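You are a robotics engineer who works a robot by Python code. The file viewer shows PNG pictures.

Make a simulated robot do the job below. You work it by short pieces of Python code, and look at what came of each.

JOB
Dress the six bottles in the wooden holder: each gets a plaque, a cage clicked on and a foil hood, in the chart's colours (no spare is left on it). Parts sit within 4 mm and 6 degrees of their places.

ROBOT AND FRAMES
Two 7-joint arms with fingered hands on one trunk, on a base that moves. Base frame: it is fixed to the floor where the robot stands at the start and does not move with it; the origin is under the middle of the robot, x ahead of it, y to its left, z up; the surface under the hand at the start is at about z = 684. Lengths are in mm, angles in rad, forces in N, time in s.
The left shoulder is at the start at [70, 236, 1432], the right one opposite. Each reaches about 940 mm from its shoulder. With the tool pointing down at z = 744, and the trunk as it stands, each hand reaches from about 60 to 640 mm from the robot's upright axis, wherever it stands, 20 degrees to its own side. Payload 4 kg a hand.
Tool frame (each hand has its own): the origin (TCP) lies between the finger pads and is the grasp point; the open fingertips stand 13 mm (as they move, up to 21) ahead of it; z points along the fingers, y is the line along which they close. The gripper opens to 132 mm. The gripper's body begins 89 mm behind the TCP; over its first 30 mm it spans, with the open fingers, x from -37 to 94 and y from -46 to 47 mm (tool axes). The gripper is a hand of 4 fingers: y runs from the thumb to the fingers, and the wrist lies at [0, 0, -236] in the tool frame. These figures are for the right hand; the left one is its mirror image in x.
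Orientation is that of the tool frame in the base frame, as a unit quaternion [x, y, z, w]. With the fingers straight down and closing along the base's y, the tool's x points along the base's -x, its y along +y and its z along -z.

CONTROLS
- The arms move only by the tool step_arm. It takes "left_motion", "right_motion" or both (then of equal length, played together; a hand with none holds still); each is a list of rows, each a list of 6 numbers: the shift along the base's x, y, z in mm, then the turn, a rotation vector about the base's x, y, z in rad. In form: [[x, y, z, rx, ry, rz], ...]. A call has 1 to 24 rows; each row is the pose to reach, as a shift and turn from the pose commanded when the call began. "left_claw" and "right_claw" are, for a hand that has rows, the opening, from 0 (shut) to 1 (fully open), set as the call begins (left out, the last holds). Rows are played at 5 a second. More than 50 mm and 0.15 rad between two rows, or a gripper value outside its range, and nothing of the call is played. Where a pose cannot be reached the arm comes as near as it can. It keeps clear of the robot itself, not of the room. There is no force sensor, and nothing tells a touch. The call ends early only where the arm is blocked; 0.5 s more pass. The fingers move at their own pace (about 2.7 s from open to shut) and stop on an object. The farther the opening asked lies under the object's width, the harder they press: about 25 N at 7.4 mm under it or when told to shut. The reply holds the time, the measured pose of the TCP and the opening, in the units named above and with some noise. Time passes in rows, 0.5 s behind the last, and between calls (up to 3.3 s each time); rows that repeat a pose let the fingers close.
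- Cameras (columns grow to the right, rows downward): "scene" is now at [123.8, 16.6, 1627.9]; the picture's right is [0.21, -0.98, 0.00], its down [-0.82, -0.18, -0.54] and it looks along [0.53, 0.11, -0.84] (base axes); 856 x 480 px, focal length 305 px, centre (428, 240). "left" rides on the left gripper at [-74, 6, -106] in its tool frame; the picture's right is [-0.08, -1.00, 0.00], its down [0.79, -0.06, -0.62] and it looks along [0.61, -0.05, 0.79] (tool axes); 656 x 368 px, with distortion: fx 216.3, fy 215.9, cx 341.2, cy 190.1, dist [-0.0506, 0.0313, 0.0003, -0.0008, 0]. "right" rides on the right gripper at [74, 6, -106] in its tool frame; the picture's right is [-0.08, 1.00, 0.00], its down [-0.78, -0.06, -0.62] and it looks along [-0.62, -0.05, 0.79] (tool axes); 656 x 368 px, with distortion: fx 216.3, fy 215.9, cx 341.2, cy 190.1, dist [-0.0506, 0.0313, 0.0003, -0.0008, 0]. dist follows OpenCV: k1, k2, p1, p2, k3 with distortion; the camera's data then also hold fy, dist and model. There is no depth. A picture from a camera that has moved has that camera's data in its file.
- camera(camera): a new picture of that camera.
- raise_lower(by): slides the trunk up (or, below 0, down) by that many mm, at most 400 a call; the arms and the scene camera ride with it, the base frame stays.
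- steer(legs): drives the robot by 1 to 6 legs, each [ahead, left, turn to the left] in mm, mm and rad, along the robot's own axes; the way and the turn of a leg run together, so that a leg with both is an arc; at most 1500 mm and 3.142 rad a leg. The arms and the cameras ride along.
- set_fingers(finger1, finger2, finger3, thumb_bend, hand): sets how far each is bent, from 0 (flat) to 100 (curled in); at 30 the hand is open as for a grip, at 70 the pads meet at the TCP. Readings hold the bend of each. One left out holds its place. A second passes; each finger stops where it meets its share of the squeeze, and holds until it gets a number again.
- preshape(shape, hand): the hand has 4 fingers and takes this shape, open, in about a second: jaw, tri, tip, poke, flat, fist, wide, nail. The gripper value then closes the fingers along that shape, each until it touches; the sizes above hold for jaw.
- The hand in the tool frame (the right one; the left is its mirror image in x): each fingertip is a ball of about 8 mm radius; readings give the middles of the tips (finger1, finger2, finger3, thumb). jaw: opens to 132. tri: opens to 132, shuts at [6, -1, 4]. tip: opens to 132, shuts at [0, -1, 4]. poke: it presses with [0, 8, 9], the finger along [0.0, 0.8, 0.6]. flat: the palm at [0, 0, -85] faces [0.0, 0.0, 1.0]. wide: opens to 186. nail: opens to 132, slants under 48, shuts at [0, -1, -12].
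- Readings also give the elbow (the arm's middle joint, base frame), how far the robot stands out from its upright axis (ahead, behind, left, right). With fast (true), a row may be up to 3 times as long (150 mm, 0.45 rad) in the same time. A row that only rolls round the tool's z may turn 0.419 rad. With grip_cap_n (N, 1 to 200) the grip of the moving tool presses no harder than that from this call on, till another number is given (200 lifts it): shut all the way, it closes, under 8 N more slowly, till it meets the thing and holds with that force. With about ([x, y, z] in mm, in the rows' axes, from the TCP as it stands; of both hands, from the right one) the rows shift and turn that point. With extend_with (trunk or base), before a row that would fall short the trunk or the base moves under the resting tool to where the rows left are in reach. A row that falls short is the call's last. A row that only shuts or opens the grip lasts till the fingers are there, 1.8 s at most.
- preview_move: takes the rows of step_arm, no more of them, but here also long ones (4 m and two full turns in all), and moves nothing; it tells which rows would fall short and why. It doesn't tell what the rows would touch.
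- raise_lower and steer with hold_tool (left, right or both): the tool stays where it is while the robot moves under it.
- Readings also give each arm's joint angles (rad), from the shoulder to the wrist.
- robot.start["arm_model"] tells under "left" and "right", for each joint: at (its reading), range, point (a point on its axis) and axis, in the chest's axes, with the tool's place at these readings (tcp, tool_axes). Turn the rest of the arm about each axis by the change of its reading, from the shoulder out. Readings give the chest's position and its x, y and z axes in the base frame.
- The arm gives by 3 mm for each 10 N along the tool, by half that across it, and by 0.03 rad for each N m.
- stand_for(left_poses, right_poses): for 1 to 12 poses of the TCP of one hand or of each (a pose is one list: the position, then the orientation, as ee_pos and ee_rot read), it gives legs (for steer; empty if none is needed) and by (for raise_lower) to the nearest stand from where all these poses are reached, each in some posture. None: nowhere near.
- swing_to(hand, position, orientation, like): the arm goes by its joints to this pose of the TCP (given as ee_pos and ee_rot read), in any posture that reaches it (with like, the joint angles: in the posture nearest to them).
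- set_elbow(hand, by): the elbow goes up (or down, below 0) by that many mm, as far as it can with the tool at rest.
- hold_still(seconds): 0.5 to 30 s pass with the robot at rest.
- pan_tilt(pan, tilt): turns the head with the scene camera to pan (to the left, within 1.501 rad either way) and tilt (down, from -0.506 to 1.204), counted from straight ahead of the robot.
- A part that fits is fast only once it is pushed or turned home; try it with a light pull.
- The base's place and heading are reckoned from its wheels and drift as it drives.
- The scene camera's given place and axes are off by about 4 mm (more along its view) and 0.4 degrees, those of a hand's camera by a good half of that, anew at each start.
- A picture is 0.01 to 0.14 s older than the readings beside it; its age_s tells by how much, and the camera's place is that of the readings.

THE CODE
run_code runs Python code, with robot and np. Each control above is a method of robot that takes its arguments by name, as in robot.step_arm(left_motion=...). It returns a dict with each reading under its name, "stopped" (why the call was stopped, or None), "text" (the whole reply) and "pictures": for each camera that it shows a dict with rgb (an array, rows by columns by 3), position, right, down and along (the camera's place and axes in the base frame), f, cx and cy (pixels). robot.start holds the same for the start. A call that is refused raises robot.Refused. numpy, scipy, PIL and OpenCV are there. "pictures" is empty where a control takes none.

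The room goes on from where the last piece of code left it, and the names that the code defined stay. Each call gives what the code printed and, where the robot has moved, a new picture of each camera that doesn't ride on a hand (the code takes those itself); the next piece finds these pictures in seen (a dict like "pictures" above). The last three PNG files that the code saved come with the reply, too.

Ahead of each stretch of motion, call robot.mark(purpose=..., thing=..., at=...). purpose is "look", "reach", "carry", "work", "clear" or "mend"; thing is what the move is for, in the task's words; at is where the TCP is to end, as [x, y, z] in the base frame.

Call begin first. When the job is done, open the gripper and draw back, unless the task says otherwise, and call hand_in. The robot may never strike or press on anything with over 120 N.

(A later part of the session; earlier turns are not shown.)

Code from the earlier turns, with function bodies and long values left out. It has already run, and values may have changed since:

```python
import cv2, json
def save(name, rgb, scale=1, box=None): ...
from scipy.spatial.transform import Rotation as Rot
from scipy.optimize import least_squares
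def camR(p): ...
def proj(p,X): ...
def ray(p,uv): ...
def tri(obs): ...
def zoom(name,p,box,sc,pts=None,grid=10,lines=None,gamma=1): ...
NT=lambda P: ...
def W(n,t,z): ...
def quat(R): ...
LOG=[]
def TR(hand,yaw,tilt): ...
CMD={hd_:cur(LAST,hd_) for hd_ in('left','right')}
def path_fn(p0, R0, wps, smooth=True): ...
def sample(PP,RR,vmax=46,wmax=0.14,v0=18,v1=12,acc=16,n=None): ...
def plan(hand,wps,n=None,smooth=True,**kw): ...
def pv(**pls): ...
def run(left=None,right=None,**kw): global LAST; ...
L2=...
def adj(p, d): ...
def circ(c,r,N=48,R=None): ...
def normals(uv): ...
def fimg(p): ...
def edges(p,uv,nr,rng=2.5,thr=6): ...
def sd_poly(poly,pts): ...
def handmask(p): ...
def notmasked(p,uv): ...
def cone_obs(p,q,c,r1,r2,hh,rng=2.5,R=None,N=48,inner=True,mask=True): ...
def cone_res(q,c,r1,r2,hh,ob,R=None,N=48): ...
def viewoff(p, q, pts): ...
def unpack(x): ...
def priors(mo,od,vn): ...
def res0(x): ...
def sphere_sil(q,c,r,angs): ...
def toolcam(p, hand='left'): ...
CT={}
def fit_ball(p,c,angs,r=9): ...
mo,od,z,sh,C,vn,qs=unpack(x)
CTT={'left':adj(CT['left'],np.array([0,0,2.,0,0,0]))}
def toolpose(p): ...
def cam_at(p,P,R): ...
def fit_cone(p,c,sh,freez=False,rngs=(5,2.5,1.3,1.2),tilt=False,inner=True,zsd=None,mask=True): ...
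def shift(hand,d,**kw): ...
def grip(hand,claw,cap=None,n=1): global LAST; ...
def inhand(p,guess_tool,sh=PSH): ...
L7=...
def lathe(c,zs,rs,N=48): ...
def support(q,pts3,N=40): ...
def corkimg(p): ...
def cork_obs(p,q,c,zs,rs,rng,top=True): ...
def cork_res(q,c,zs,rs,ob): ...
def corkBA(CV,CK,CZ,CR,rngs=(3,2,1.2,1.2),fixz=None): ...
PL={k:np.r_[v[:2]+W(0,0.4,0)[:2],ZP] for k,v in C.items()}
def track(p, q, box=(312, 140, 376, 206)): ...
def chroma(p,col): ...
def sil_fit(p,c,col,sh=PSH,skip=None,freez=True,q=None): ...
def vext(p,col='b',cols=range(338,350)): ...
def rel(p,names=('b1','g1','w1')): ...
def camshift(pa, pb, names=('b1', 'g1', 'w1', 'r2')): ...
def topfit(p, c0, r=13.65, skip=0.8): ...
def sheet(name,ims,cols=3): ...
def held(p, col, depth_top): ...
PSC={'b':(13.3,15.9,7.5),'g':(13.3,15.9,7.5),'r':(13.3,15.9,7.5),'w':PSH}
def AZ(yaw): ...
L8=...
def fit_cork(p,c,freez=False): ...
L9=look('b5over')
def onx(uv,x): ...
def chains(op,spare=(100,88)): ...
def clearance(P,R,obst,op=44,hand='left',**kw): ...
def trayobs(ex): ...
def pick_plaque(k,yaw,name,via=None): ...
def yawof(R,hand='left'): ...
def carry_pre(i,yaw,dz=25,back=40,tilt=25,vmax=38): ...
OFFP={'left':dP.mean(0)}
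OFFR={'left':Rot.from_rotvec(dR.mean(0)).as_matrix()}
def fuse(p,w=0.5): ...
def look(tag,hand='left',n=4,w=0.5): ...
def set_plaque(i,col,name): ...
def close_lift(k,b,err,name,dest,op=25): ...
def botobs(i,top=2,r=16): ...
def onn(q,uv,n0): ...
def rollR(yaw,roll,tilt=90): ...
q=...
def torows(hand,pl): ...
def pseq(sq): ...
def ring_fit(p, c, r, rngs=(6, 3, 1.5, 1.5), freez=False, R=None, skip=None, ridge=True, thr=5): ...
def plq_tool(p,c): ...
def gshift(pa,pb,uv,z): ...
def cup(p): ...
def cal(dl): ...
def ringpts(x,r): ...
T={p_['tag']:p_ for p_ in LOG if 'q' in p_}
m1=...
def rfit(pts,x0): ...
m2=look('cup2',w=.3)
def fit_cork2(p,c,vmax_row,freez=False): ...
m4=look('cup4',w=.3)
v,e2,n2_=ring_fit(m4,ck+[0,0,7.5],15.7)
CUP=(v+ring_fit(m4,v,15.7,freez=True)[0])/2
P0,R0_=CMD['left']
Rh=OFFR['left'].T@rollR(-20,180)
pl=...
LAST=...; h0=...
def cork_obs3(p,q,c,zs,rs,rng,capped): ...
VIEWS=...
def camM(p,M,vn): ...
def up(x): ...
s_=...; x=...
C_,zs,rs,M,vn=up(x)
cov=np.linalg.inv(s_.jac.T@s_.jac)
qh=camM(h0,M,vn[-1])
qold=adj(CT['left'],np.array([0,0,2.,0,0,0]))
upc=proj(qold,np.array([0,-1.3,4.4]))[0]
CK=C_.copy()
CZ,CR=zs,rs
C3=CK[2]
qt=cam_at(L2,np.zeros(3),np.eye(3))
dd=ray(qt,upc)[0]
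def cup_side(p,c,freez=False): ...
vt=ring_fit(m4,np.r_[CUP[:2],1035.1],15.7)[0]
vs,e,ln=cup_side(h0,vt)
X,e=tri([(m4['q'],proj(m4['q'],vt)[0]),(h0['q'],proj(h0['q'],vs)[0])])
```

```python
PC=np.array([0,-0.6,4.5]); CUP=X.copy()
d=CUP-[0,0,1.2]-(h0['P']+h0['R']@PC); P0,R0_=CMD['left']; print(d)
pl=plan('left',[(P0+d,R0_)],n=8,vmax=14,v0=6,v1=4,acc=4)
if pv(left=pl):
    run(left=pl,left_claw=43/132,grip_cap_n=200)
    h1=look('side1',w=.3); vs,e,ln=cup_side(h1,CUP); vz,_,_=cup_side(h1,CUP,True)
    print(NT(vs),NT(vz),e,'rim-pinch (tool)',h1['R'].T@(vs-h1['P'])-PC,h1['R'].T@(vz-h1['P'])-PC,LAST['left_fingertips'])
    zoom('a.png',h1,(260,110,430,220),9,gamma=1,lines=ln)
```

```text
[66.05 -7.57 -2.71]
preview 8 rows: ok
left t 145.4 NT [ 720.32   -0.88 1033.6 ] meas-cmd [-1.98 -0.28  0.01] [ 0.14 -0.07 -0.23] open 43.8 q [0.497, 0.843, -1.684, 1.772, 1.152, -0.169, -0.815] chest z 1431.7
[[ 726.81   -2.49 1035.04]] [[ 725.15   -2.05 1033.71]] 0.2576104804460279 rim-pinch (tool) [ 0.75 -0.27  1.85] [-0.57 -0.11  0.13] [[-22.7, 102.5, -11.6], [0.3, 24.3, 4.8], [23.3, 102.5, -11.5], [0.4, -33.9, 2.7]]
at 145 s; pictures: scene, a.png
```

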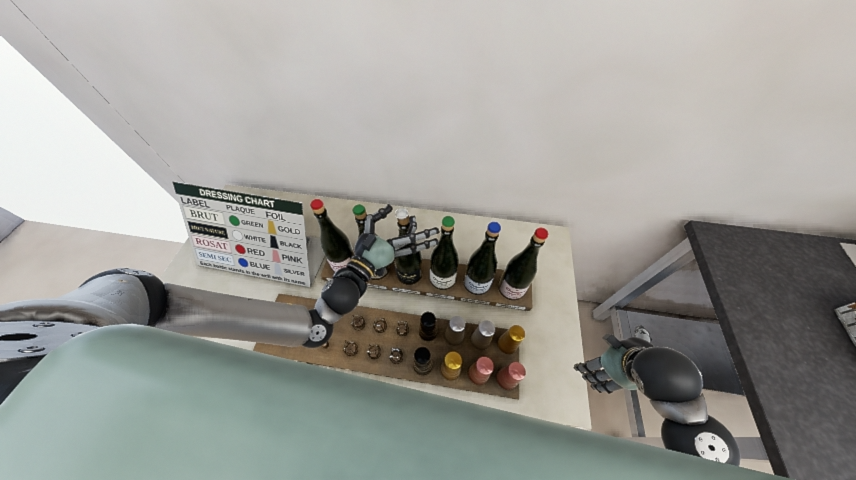

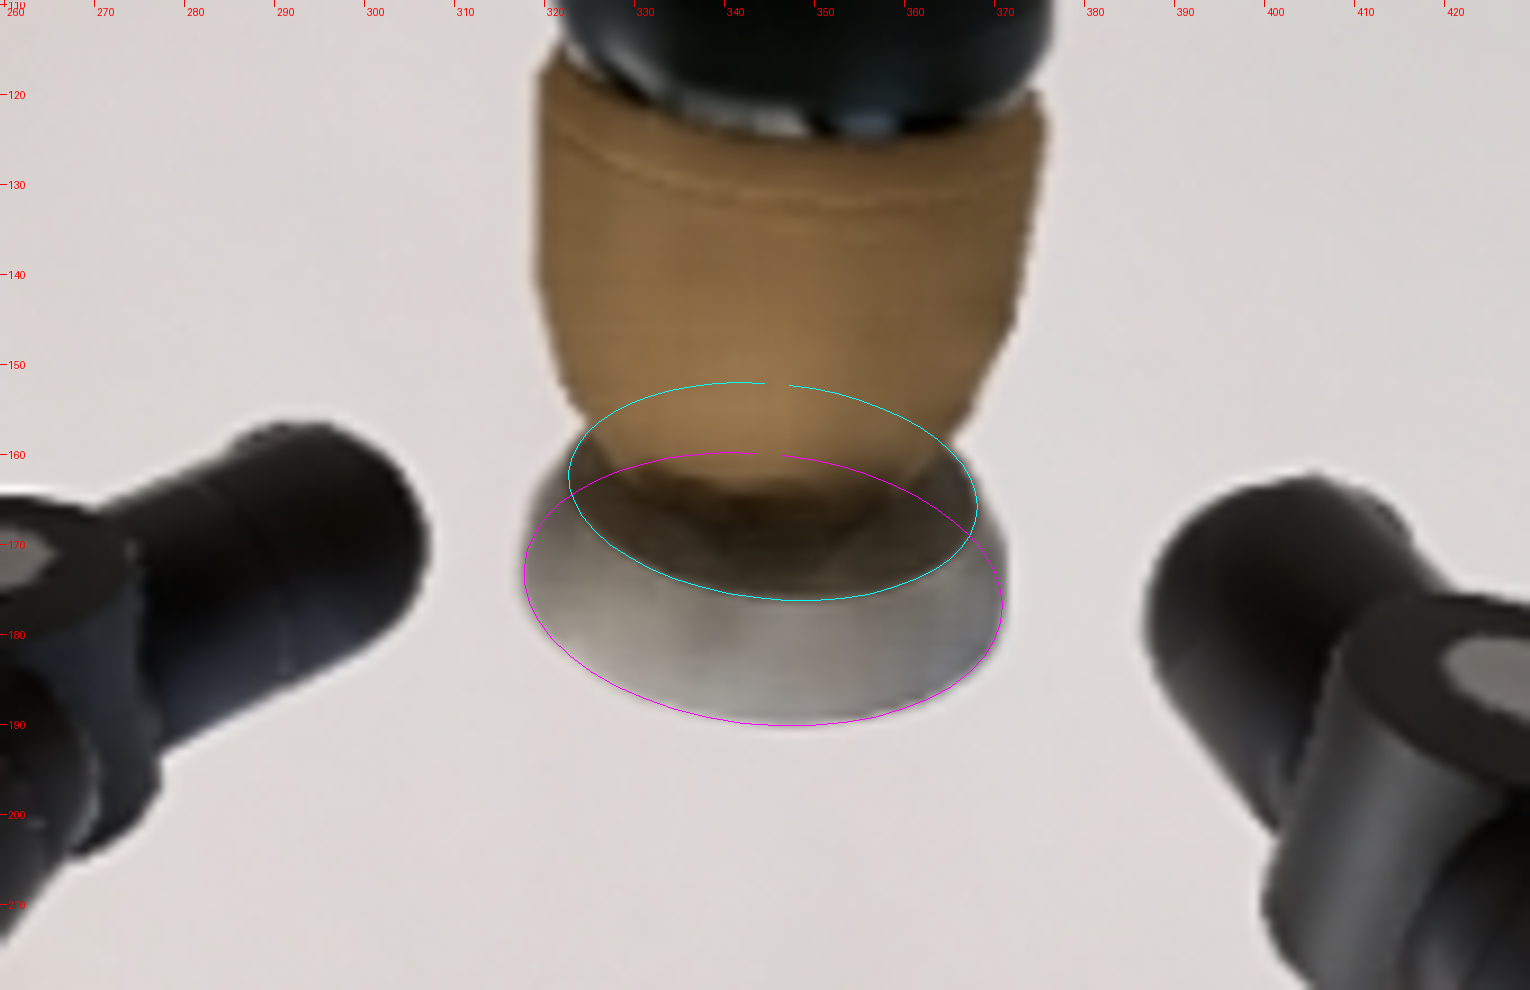

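```python
P0,R0_=CMD['left']; d=h1['R'][:,2]*1.3+[0,0,-0.6]
run(left=shift('left',d))
grip('left',25/132)
h2=look('side2',w=.3)
run(left=shift('left',[0,0,14],v0=6,acc=6,vmax=8))
h3=look('side3',w=.3); print(LAST['left_fingertips'],LAST['left_bend'])
def cup_hand(p,x0,sgn=1):
    # pose of the held plaque in the tool frame (rim centre, two tilts); its axis is the tool's x
    qt=cam_at(p,np.zeros(3),np.eye(3)); v=np.array(x0,float)
    def geo(v):
        R=Rot.from_rotvec(np.radians([0,v[3],v[4]])).as_matrix()@np.array([[0,0,1],[0,1,0],[-1,0,0.]])
        return proj(qt,circ(v[:3]-R[:,2]*7.4,13.3,48,R)),proj(qt,circ(v[:3],16.1,48,R))
    for g in (3,1.5,1.2):
        A,Bq=geo(v); nA,nB=normals(A),normals(Bq); eA,oA=edges(p,A,nA,g,thr=8); eB,oB=edges(p,Bq,nB,g,thr=8)
        oA&=np.abs(nA[:,0])<.8; oB&=(nB[:,1]>.5)
        if sgn>0: oA&=nA[:,1]>0
        def f(v):
            A,Bq=geo(v); return np.r_[np.sum((A-eA)*nA,1)[oA]/.4,np.sum((Bq-eB)*nB,1)[oB]/.4,(v[2]-x0[2])/1.0,v[3:]/10]
        s_=least_squares(f,v,loss='soft_l1'); v=s_.x
    return v,geo(v)
x2,l2=cup_hand(h2,[1,-.6,4.8,0,0]); x3,l3=cup_hand(h3,[1,-.6,4.8,0,0]); print(x2,x3)
sheet('a.png',[zoom(None,h2,(280,120,410,220),6,lines=l2),zoom(None,h3,(280,120,410,220),6,lines=l3)],2)
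```

```text
left t 146.0 NT [ 722.57   -1.77 1032.9 ] meas-cmd [-0.88 -0.46 -0.1 ] [ 0.21 -0.24 -0.14] open 43.3 q [0.499, 0.84, -1.682, 1.766, 1.148, -0.171, -0.813] chest z 1431.7
grip t 147.5 None open 28.6 [[-23.0, 88.5, -0.5], [0.0, 20.1, 4.4], [22.9, 88.9, -1.2], [0.4, -22.8, 3.9]] [15.0, 63.0, 14.0, 61.0]
left t 148.6 NT [ 722.46   -2.57 1047.9 ] meas-cmd [-0.78 -1.26  0.9 ] [ 0.14 -0.07 -0.06] open 27.7 q [0.508, 0.864, -1.677, 1.82, 1.141, -0.19, -0.838] chest z 1431.7
[[-23.2, 88.8, -0.7], [0.0, 20.1, 4.4], [23.0, 83.9, 1.5], [-0.4, -23.7, 2.7]] [15.0, 63.0, 21.0, 61.0]
[ 3.05 -1.3   3.74  2.52 -0.07] [ 3.26 -1.2   4.22  3.01  0.89]
at 149 s; pictures: scene, a.png
```

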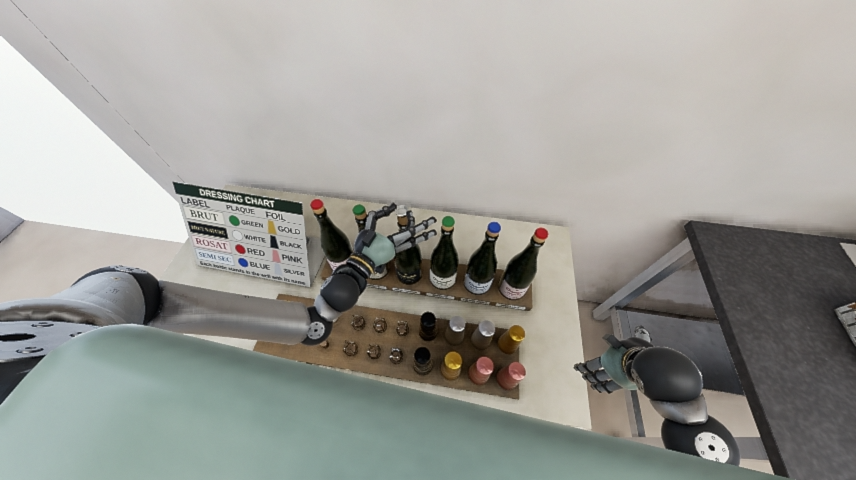

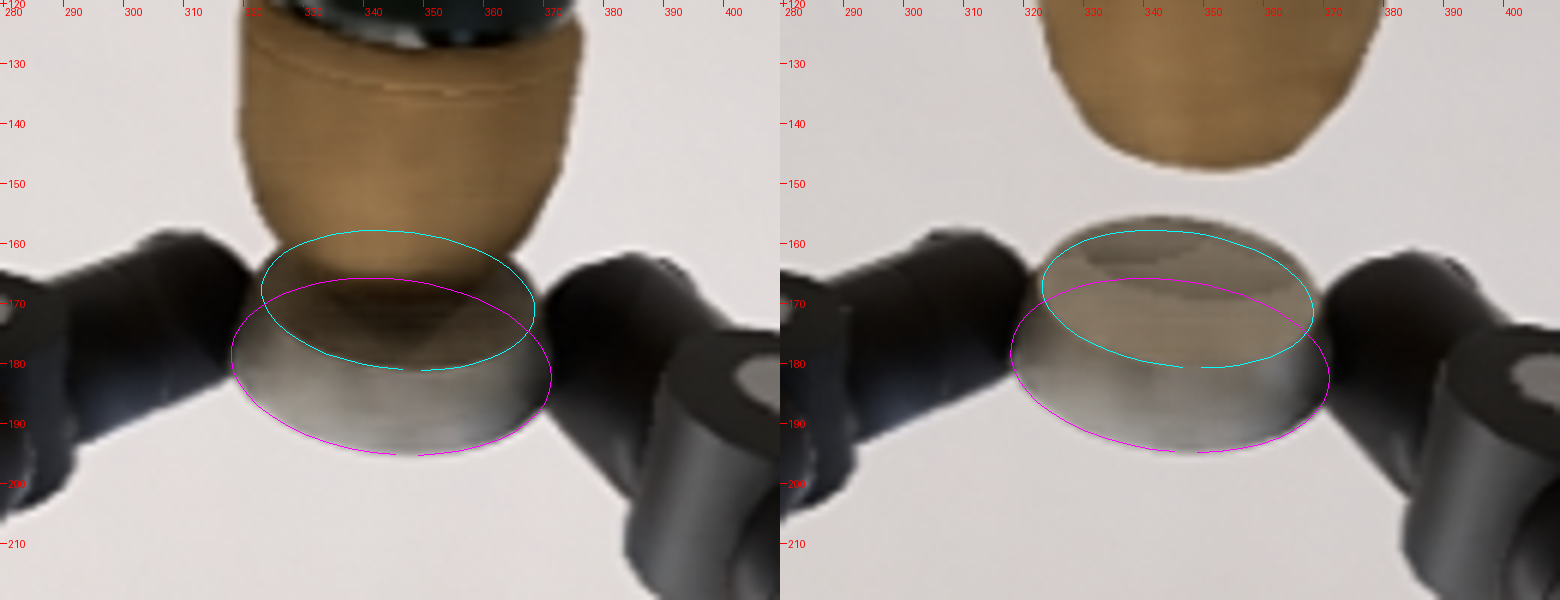

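```python
x3,l3=cup_hand(h3,[1,-.6,4.8,0,0],sgn=-1); print(x3)
Rc=lambda y,r:OFFR['left'].T@rollR(y,r)
Pr=W(668,-4,1053)
A=plan('left',[(Pr,Rc(0,180))],n=4,v0=14,v1=14)
rolls=[195,218,241,264,287,310,333,352,360]
Bp=(np.array([Pr]*len(rolls)),np.array([Rc(0,r_) for r_ in rolls]))
Pe=C3-AZ(20)*30+[0,0,17]
Cc=sample(*path_fn(Pr,Rc(0,360),[(Pe,Rc(20,360))]),n=4,v0=14,v1=10)
pl=(np.concatenate([A[0],Bp[0],Cc[0]]),np.concatenate([A[1],Bp[1],Cc[1]]))
print(np.round([Rot.from_matrix(b_@a_.T).magnitude() for a_,b_ in zip([CMD['left'][1]]+list(pl[1][:-1]),pl[1])],3).tolist())
robot.mark(purpose="mend",thing="white plaque, turned upright",at=list(C3))
if pv(left=pl):
    run(left=pl)
    h4=look('side4',w=.3); x4,l4=cup_hand(h4,[2,-.6,4.8,0,0],sgn=-1); print(x4,LAST['left_fingertips'])
    zoom('a.png',h4,(240,110,460,290),7,gamma=.8,lines=list(l4)+[support(h4['q'],lathe(C3,CZ,CR))[0]])
```

```text
[ 0.95 -1.18  2.35  0.11  0.08]
[0.056, 0.119, 0.119, 0.056, 0.262, 0.401, 0.401, 0.401, 0.401, 0.401, 0.401, 0.332, 0.14, 0.058, 0.124, 0.117, 0.051]
preview 17 rows: ok
left t 152.9 NT [ 700.76  -17.54 1044.1 ] meas-cmd [ 0.01 -2.62 -0.63] [ 0.4   0.05 -0.15] open 27.4 q [-0.129, 0.052, -0.791, 1.684, 1.199, 0.065, 1.564] chest z 1432.2
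[ 0.8  -0.72  2.01 -0.28 -0.12] [[-23.2, 88.8, -0.7], [0.0, 20.1, 4.4], [23.3, 77.7, 3.1], [-0.1, -23.0, 2.6]]
at 153 s; pictures: scene, a.png
```

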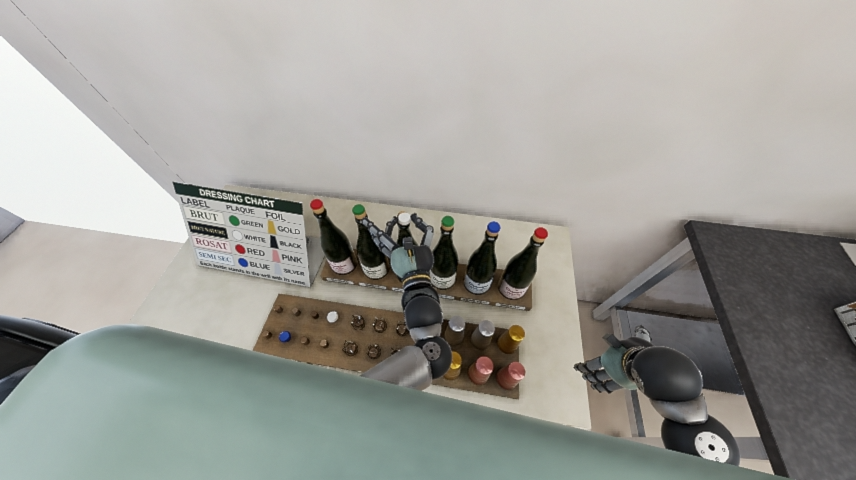

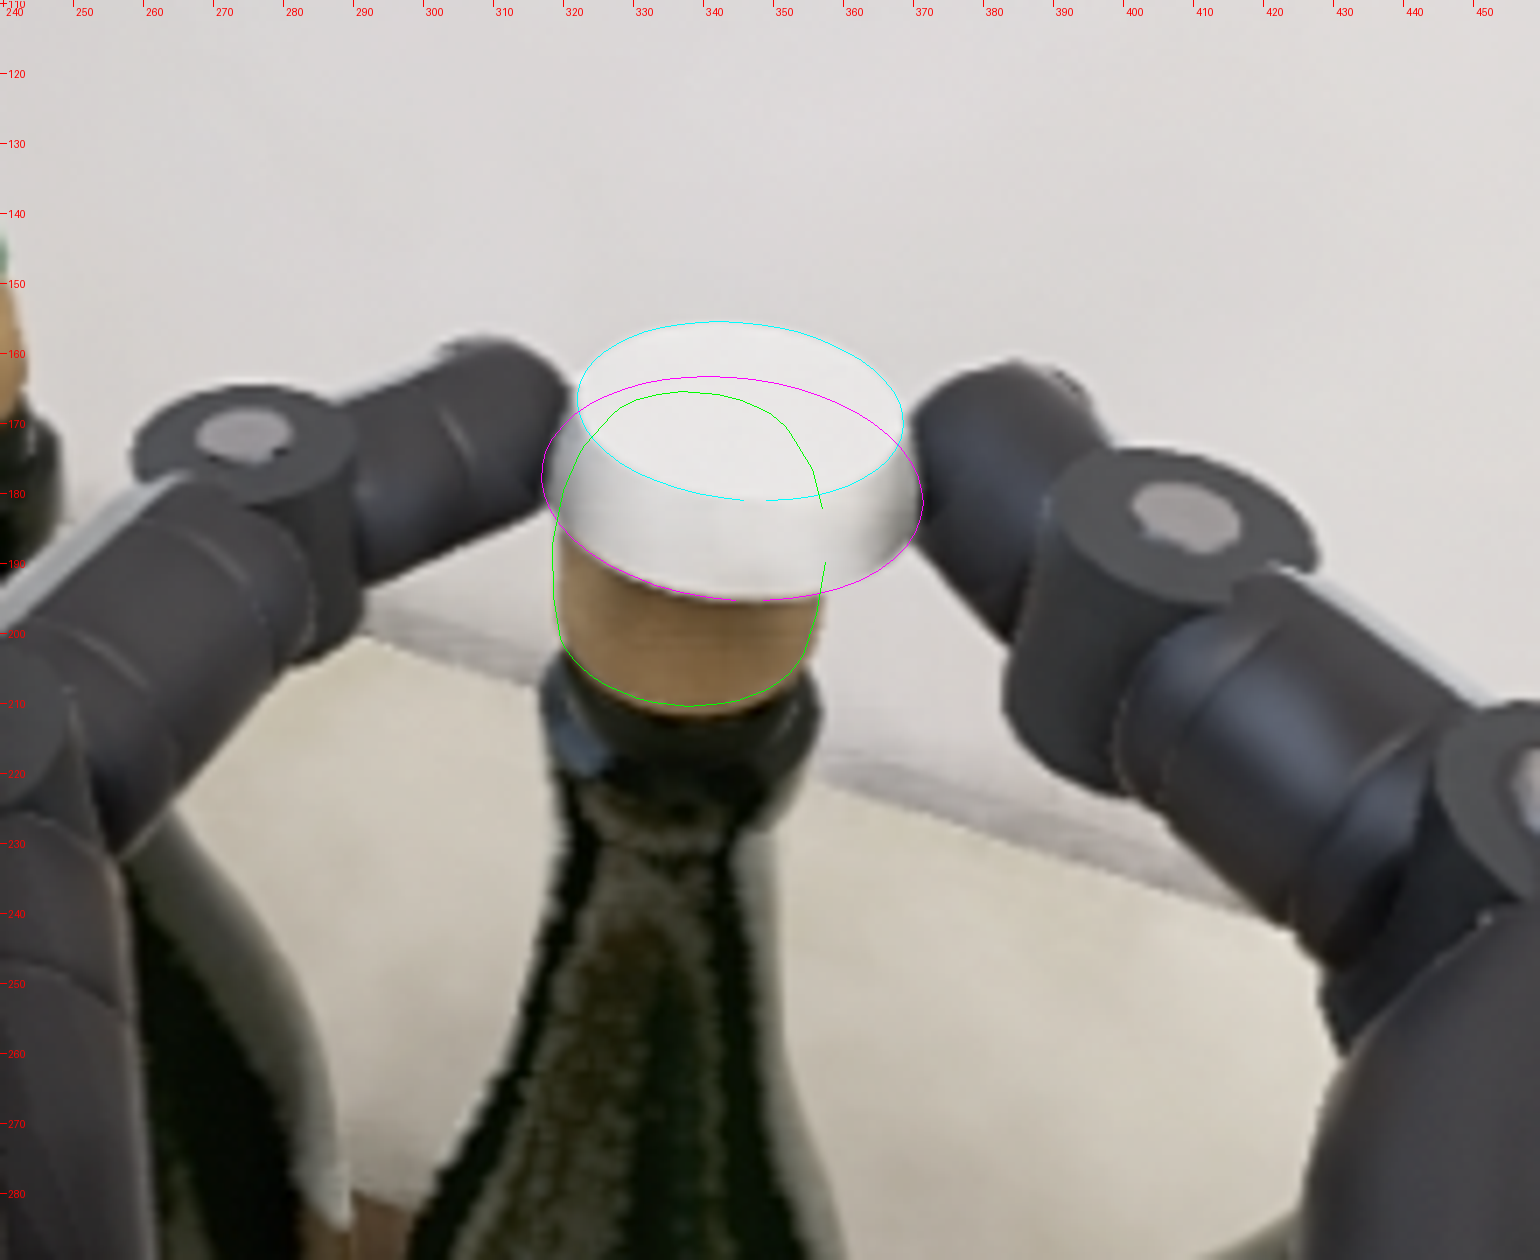

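```python
print(OFFP,OFFR)
h5=look('h5',n=6)
v,sd,nn=fit_cork2(h5,C3,368)
print(NT(v),NT(C3),sd,nn, NT(h5['P']))
zoom('a.png',h5,(240,60,460,260),4)
```

```text
{'left': array([-0.79, -0.59,  0.81])} {'left': array([[ 1.  ,  0.01,  0.  ],
       [-0.01,  1.  ,  0.  ],
       [-0.  , -0.  ,  1.  ]])}
[[ 729.02   -5.16 1027.73]] [[ 729.59   -4.74 1027.73]] 0.22728250688713483 19 [[ 700.58  -16.29 1045.02]]
at 153 s; pictures: a.png
```

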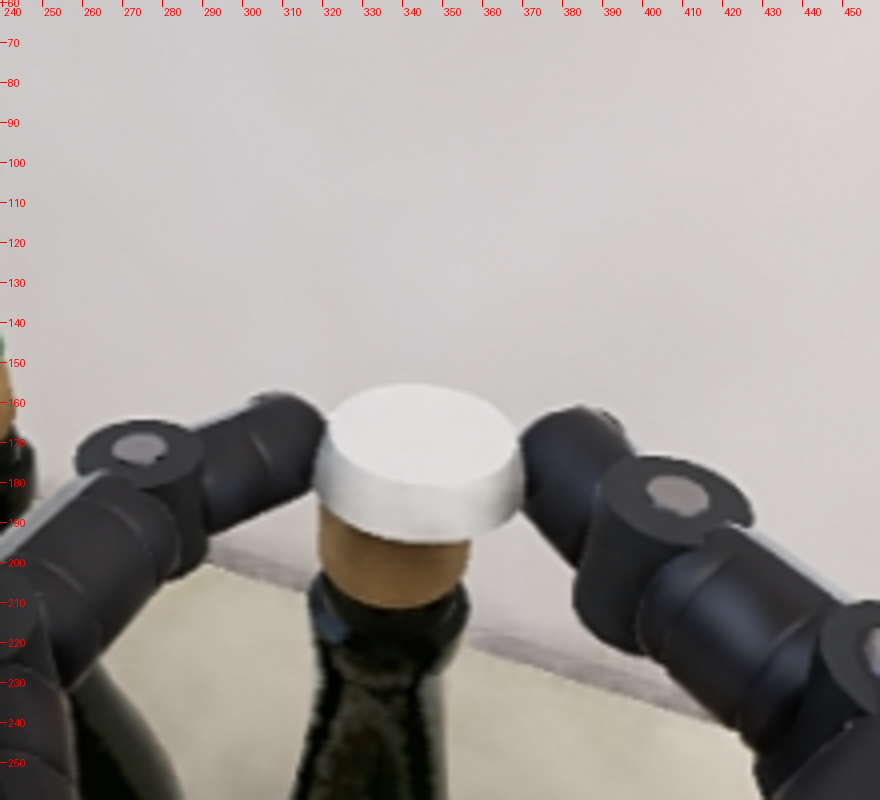

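```python
rimT=np.array([1.3,-0.8,3.0])
rim=h5['P']+h5['R']@rimT
c2=(v+C3)/2; c2[2]=C3[2]
d=c2+[0,0,5]-rim; print(NT(rim),d)
P0,R0=CMD['left']
robot.mark(purpose='carry',thing='white plaque',at=[float(x) for x in P0+d+[0,0,-9]])
pl=plan('left',[(P0+d*[.8,.8,.3],R0),(P0+d,R0)],vmax=14,v0=8,v1=5,acc=5)
print(len(pl[0]))
run(left=pl)
h6=look('h6',n=6)
v6,sd,nn=fit_cork2(h6,c2,368); print(NT(v6),sd,nn,'rim',NT(h6['P']+h6['R']@rimT))
zoom('a.png',h6,(270,120,420,260),6,pts=support(h6['q'],lathe(c2,CZ,CR))[0])
```

```text
[[ 703.67  -16.01 1043.72]] [ 22.07  17.09 -10.99]
4
left t 154.0 NT [ 728.32   -3.86 1032.9 ] meas-cmd [ 1.24  0.39 -0.84] [ 0.4   0.05 -0.15] open 27.4 q [-0.077, 0.063, -0.752, 1.609, 1.164, 0.038, 1.621] chest z 1432.4
[[ 728.58   -5.   1027.73]] 0.3232087472200047 24 rim [[ 730.02   -3.34 1032.8 ]]
at 154 s; pictures: scene, a.png
```

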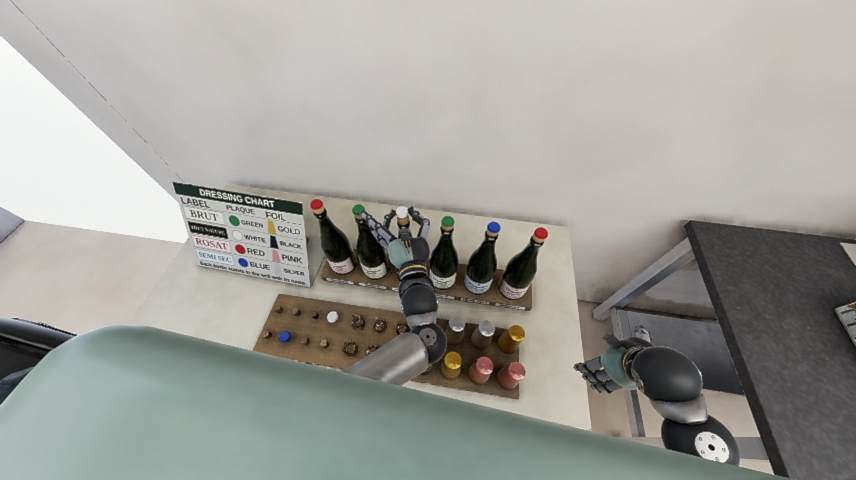

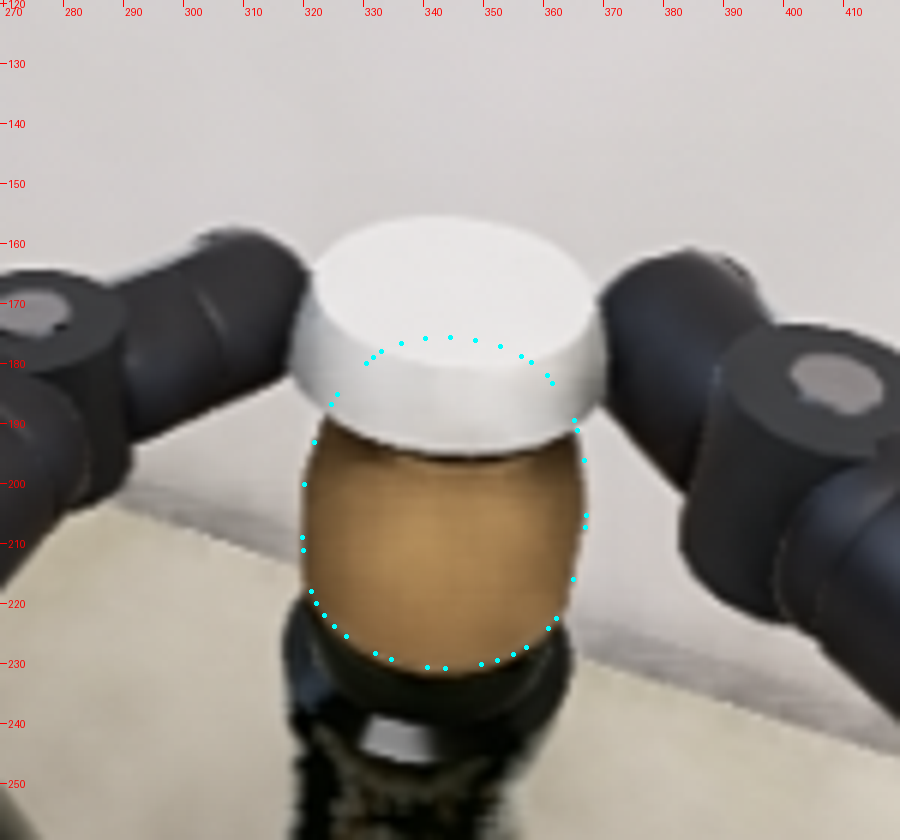

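```python
d=W(-1.2,-1.1,-9.3)
run(left=shift('left',d,n=3))
h7=look('h7',n=6)
v7,sd,nn=fit_cork2(h7,c2,368); print(NT(v7),sd,nn,'rim',NT(h7['P']+h7['R']@rimT))
zoom('a.png',h7,(270,120,420,260),6,pts=support(h7['q'],lathe(c2,CZ,CR))[0])
```

```text
left t 154.9 NT [ 725.56   -4.19 1025.2 ] meas-cmd [-0.47  0.75  0.76] [ 0.3   0.1  -0.25] open 27.4 q [-0.082, 0.054, -0.75, 1.578, 1.164, 0.058, 1.646] chest z 1432.4
[[ 729.54   -4.69 1027.73]] 0.2815969646675009 20 rim [[ 727.91   -4.56 1023.57]]
at 155 s; pictures: scene, a.png
```

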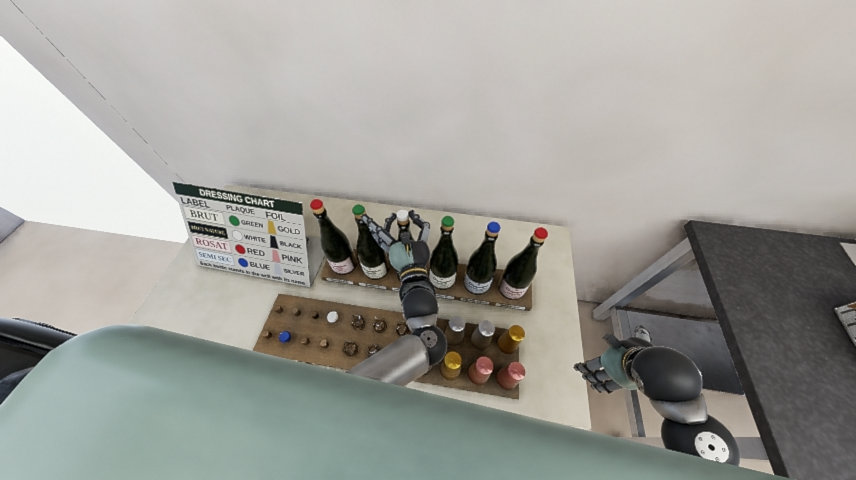

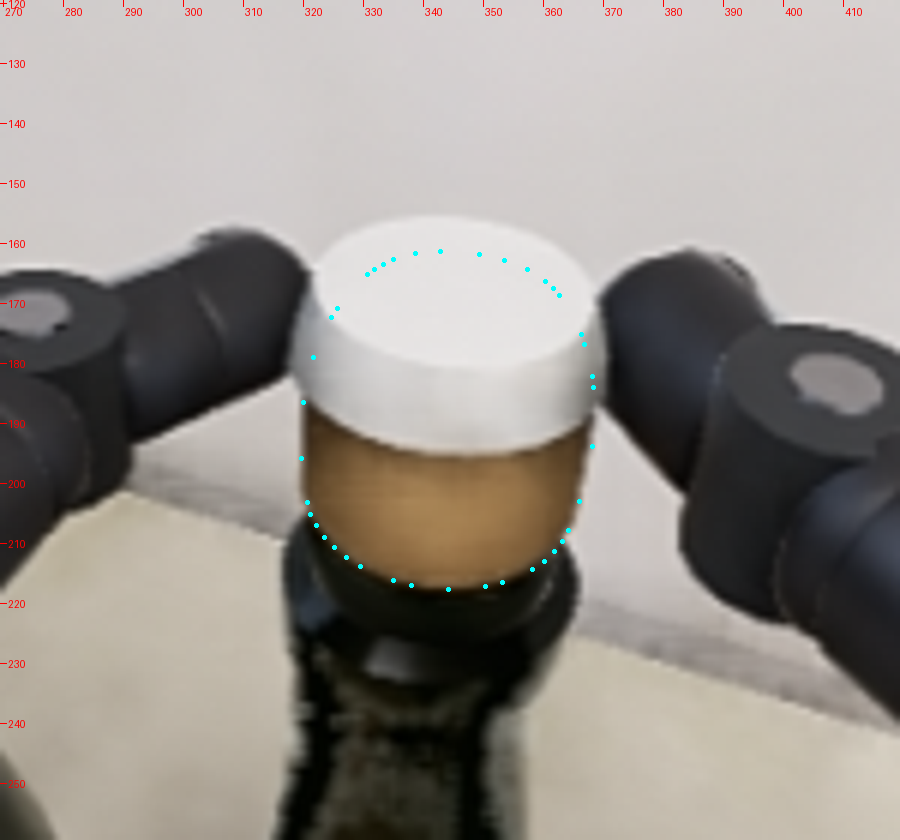

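```python
robot.mark(purpose='clear',thing='white plaque',at=[float(x) for x in CMD['left'][0]])
grip('left',46/132,200)
h8=look('h8',n=6)
def plq(c,q): return [proj(q,np.r_[circ(c+[0,0,1.5],13.4),circ(c+[0,0,1.5],13.4)[:1]]),proj(q,circ(c+[0,0,1.5-7.4],16.1))]
v8,sd,nn=fit_cork2(h8,c2,368); print(NT(v8),sd,nn)
zoom('a.png',h8,(270,120,420,260),6,lines=plq(v8,h8['q']))
```

```text
grip t 156.6 None open 45.9 [[-22.3, 100.1, -9.8], [-0.3, 30.2, 4.8], [22.6, 96.1, -6.5], [0.2, -31.7, 3.4]] [3.0, 56.0, 7.0, 56.0]
[[ 730.03   -4.85 1027.73]] 0.2438591825322857 20
at 157 s; pictures: scene, a.png
```

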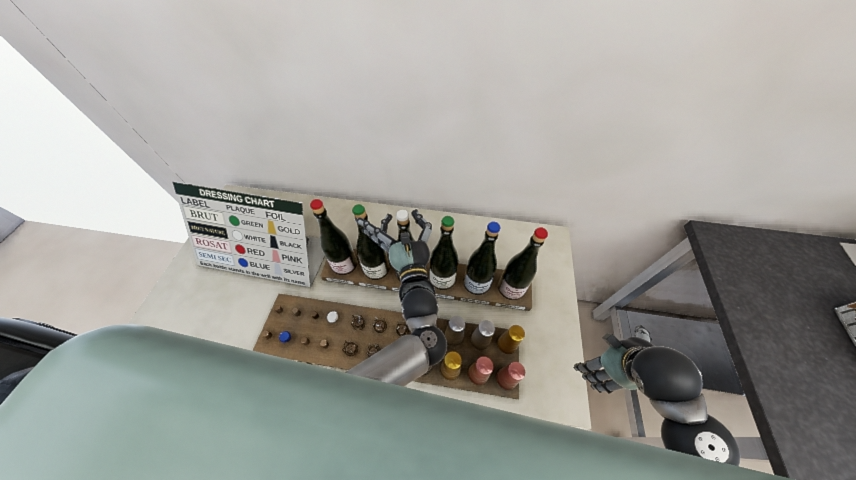

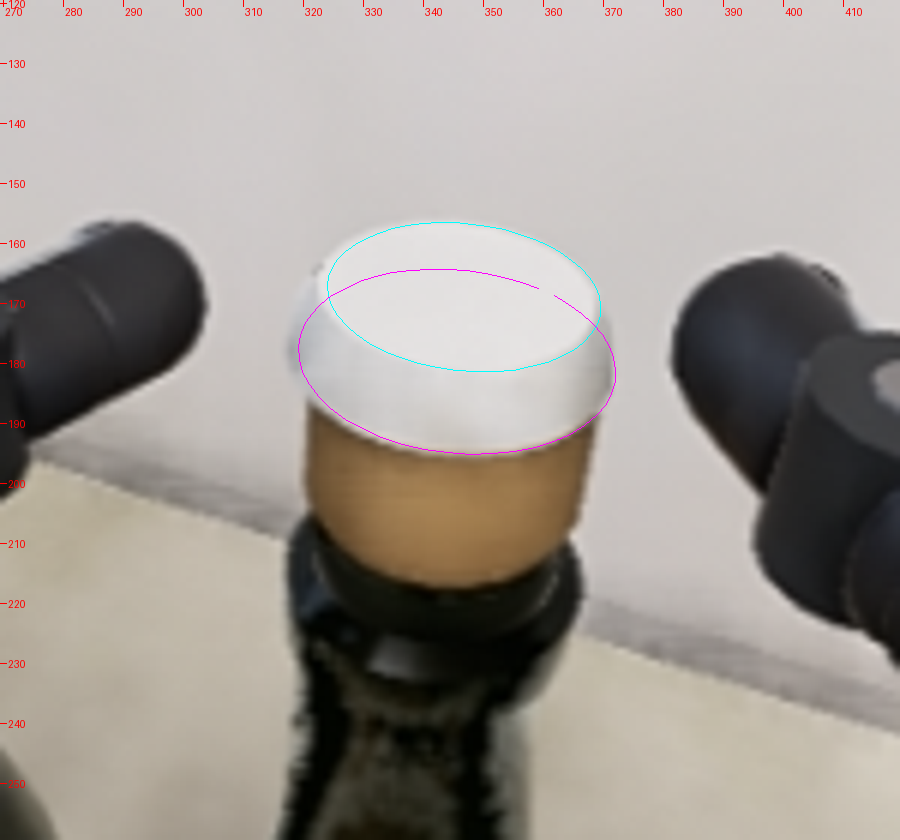

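```python
CG={(i,j):W(n0,t0,720) for i,n0 in enumerate((466,546)) for j,t0 in enumerate((120,50,-20))}
for k,p in enumerate(LOG):
    if p['cam']!='left': 
        print(k,p['tag'],p['cam']); continue
    if 'q' not in p or True:
        P,R=(p['P'],p['R']) if 'P' in p else toolpose(p)
        q=cam_at(p,P,R)
    out=[]
    for kk,c in CG.items():
        cc=(c-q['position'])@camR(q).T
        uv=proj(q,c)[0]
        if cc[2]>20 and 20<uv[0]<636 and 15<uv[1]<353: out.append((kk,int(np.linalg.norm(cc)),uv.round().astype(int).tolist()))
    if out: print(k,p['tag'],out)
```

```text
0 s1 scene
1 l1 [((0, 0), 418, [319, 152]), ((0, 1), 418, [356, 152]), ((0, 2), 429, [392, 153]), ((1, 0), 386, [317, 109]), ((1, 1), 386, [359, 110]), ((1, 2), 398, [400, 112])]
2 r1 right
3 l1b [((0, 0), 417, [319, 152]), ((0, 1), 417, [356, 153]), ((0, 2), 428, [393, 154]), ((1, 0), 386, [317, 110]), ((1, 1), 385, [359, 111]), ((1, 2), 398, [400, 112])]
4 l2 [((0, 0), 222, [403, 231]), ((0, 1), 264, [442, 276]), ((0, 2), 316, [476, 316]), ((1, 0), 233, [469, 178]), ((1, 1), 273, [506, 229]), ((1, 2), 324, [539, 274])]
5 r2 right
6 s2 scene
7 l3 [((0, 0), 159, [427, 266]), ((0, 1), 211, [482, 329]), ((1, 0), 174, [531, 188]), ((1, 1), 222, [583, 264])]
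8 l4 [((0, 0), 156, [424, 268]), ((0, 1), 207, [480, 331]), ((1, 0), 170, [530, 188]), ((1, 1), 218, [584, 265])]
9 l5 [((0, 0), 156, [424, 268]), ((0, 1), 208, [480, 331]), ((1, 0), 171, [530, 188]), ((1, 1), 219, [583, 265])]
10 l6 [((0, 0), 188, [405, 240]), ((0, 1), 233, [451, 292]), ((0, 2), 288, [491, 338]), ((1, 0), 200, [485, 177]), ((1, 1), 243, [528, 237]), ((1, 2), 296, [567, 290])]
11 l7 [((0, 0), 551, [303, 248]), ((0, 1), 539, [331, 242]), ((0, 2), 537, [360, 237]), ((1, 0), 521, [295, 218]), ((1, 1), 508, [324, 212]), ((1, 2), 506, [354, 206])]
12 s3 scene
13 r3 right
14 b2a [((0, 0), 210, [464, 305]), ((1, 0), 222, [555, 242]), ((1, 1), 276, [601, 304])]
15 b2b [((0, 0), 203, [470, 319]), ((1, 0), 214, [570, 252]), ((1, 1), 270, [623, 321])]
16 b2c [((0, 0), 203, [469, 318]), ((1, 0), 214, [568, 252]), ((1, 1), 270, [621, 319])]
17 b2d [((0, 0), 206, [465, 313]), ((1, 0), 217, [560, 248]), ((1, 1), 272, [610, 313])]
18 b2e [((0, 0), 206, [465, 313]), ((1, 0), 217, [560, 248]), ((1, 1), 272, [610, 313])]
19 b2f [((0, 0), 199, [472, 321]), ((1, 0), 211, [574, 253]), ((1, 1), 267, [629, 324])]
20 b2g [((0, 0), 199, [472, 321]), ((1, 0), 211, [574, 253]), ((1, 1), 267, [628, 323])]
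21 b2h [((0, 0), 202, [469, 316]), ((1, 0), 214, [568, 250]), ((1, 1), 270, [620, 317])]
22 b2i [((0, 0), 202, [469, 316]), ((1, 0), 214, [568, 250]), ((1, 1), 270, [620, 317])]
23 b2j [((0, 0), 198, [473, 324]), ((1, 0), 210, [577, 255]), ((1, 1), 266, [632, 326])]
24 b2k [((0, 0), 198, [473, 324]), ((1, 0), 210, [577, 255]), ((1, 1), 266, [633, 326])]
25 b2l [((0, 0), 201, [469, 317]), ((1, 0), 213, [568, 251]), ((1, 1), 269, [621, 319])]
26 b2m0 [((0, 0), 201, [469, 317]), ((1, 0), 213, [568, 251]), ((1, 1), 269, [621, 319])]
27 b2m1 [((0, 0), 201, [469, 317]), ((1, 0), 213, [568, 251]), ((1, 1), 269, [621, 319])]
28 b2m2 [((0, 0), 201, [469, 317]), ((1, 0), 213, [568, 251]), ((1, 1), 269, [621, 319])]
29 b2m3 [((0, 0), 201, [469, 317]), ((1, 0), 213, [568, 251]), ((1, 1), 269, [621, 319])]
30 b2n [((0, 0), 279, [357, 206]), ((0, 1), 303, [402, 229]), ((0, 2), 340, [443, 251]), ((1, 0), 273, [389, 150]), ((1, 1), 297, [435, 178]), ((1, 2), 335, [478, 202])]
31 b5pre [((0, 0), 620, [302, 304]), ((0, 1), 586, [322, 288]), ((0, 2), 558, [343, 272]), ((1, 0), 592, [279, 284]), ((1, 1), 556, [299, 267]), ((1, 2), 527, [321, 250])]
32 b5over [((0, 0), 636, [301, 322]), ((0, 1), 599, [322, 306]), ((0, 2), 569, [343, 290]), ((1, 0), 605, [278, 302]), ((1, 1), 566, [299, 286]), ((1, 2), 534, [321, 269])]
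33 b5down [((0, 0), 628, [300, 326]), ((0, 1), 591, [321, 310]), ((0, 2), 560, [343, 293]), ((1, 0), 597, [277, 306]), ((1, 1), 558, [298, 289]), ((1, 2), 525, [320, 271])]
34 b5rel [((0, 0), 627, [300, 325]), ((0, 1), 590, [321, 309]), ((0, 2), 559, [343, 293]), ((1, 0), 596, [277, 305]), ((1, 1), 556, [298, 289]), ((1, 2), 524, [320, 271])]
38 pre3 [((0, 0), 567, [318, 279]), ((0, 1), 544, [342, 264]), ((0, 2), 529, [366, 249]), ((1, 0), 537, [298, 254]), ((1, 1), 512, [322, 239]), ((1, 2), 496, [347, 223])]
39 down3 [((0, 0), 574, [317, 299]), ((0, 1), 547, [341, 285]), ((0, 2), 529, [366, 269]), ((1, 0), 539, [296, 275]), ((1, 1), 510, [321, 260]), ((1, 2), 491, [347, 244])]
40 rel3 [((0, 0), 571, [317, 300]), ((0, 1), 545, [341, 285]), ((0, 2), 527, [367, 270]), ((1, 0), 536, [296, 276]), ((1, 1), 508, [321, 260]), ((1, 2), 488, [347, 244])]
44 pre0 [((0, 0), 529, [362, 250]), ((0, 1), 547, [391, 253]), ((0, 2), 573, [419, 256]), ((1, 0), 498, [368, 218]), ((1, 1), 517, [398, 222]), ((1, 2), 544, [427, 226])]
45 down0 [((0, 0), 528, [363, 272]), ((0, 1), 547, [392, 275]), ((0, 2), 574, [421, 279]), ((1, 0), 490, [369, 241]), ((1, 1), 510, [400, 244]), ((1, 2), 538, [430, 248])]
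46 rel0 [((0, 0), 528, [363, 272]), ((0, 1), 547, [392, 276]), ((0, 2), 574, [421, 279]), ((1, 0), 490, [369, 241]), ((1, 1), 510, [400, 244]), ((1, 2), 538, [430, 248])]
50 pre5 [((0, 0), 687, [288, 333]), ((0, 1), 644, [305, 317]), ((0, 2), 606, [324, 300]), ((1, 0), 662, [264, 316]), ((1, 1), 617, [281, 299]), ((1, 2), 577, [300, 282])]
51 down5 [((0, 1), 655, [305, 338]), ((0, 2), 614, [324, 321]), ((1, 0), 672, [262, 338]), ((1, 1), 624, [280, 321]), ((1, 2), 582, [299, 303])]
52 rel5 [((0, 1), 654, [305, 338]), ((0, 2), 614, [324, 321]), ((1, 0), 672, [262, 338]), ((1, 1), 624, [280, 321]), ((1, 2), 582, [299, 303])]
53 g1hover [((0, 0), 223, [237, 342]), ((1, 0), 212, [337, 343])]
55 g1lift [((0, 0), 227, [234, 338]), ((1, 0), 214, [333, 339])]
56 pre1 [((0, 0), 520, [268, 226]), ((0, 1), 522, [295, 241]), ((0, 2), 534, [321, 256]), ((1, 0), 488, [286, 197]), ((1, 1), 490, [314, 214]), ((1, 2), 503, [340, 230])]
57 down1 [((0, 0), 514, [266, 249]), ((0, 1), 519, [294, 264]), ((0, 2), 534, [320, 279]), ((1, 0), 475, [284, 220]), ((1, 1), 481, [313, 237]), ((1, 2), 497, [339, 252])]
58 rel1 [((0, 0), 514, [266, 249]), ((0, 1), 519, [294, 264]), ((0, 2), 534, [320, 279]), ((1, 0), 475, [284, 220]), ((1, 1), 481, [313, 237]), ((1, 2), 497, [339, 252])]
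at 157 s; pictures: none, as the robot has not moved
```

```python
def qof(p):
    P,R=(p['P'],p['R']) if 'P' in p else toolpose(p)
    return cam_at(p,P,R)
def crop(p,c,w,sc,q=None,**kw):
    q=q or (qof(p) if p['cam']!='scene' else adj(p,mo['scene']))
    u,v=proj(q,c)[0].round().astype(int); return zoom(None,p,(u-w,v-w,u+w,v+w),sc,**kw)
avg=lambda ks:dict(LOG[ks[0]],rgb=np.mean([LOG[k]['rgb'].astype(float) for k in ks],0).round().astype(np.uint8))
ims=[crop(LOG[k],CG[c],40,8,gamma=.8) for k,c in [(8,(0,0)),(8,(1,0)),(8,(0,1)),(8,(1,1))]]
sheet('a.png',ims,2)
ims=[crop(LOG[k],CG[c],32,10,gamma=.8) for k,c in [(10,(0,0)),(10,(1,0)),(30,(1,0)),(55,(1,0))]]
sheet('b.png',ims,2)
```

```text
at 157 s; pictures: a.png, b.png
```

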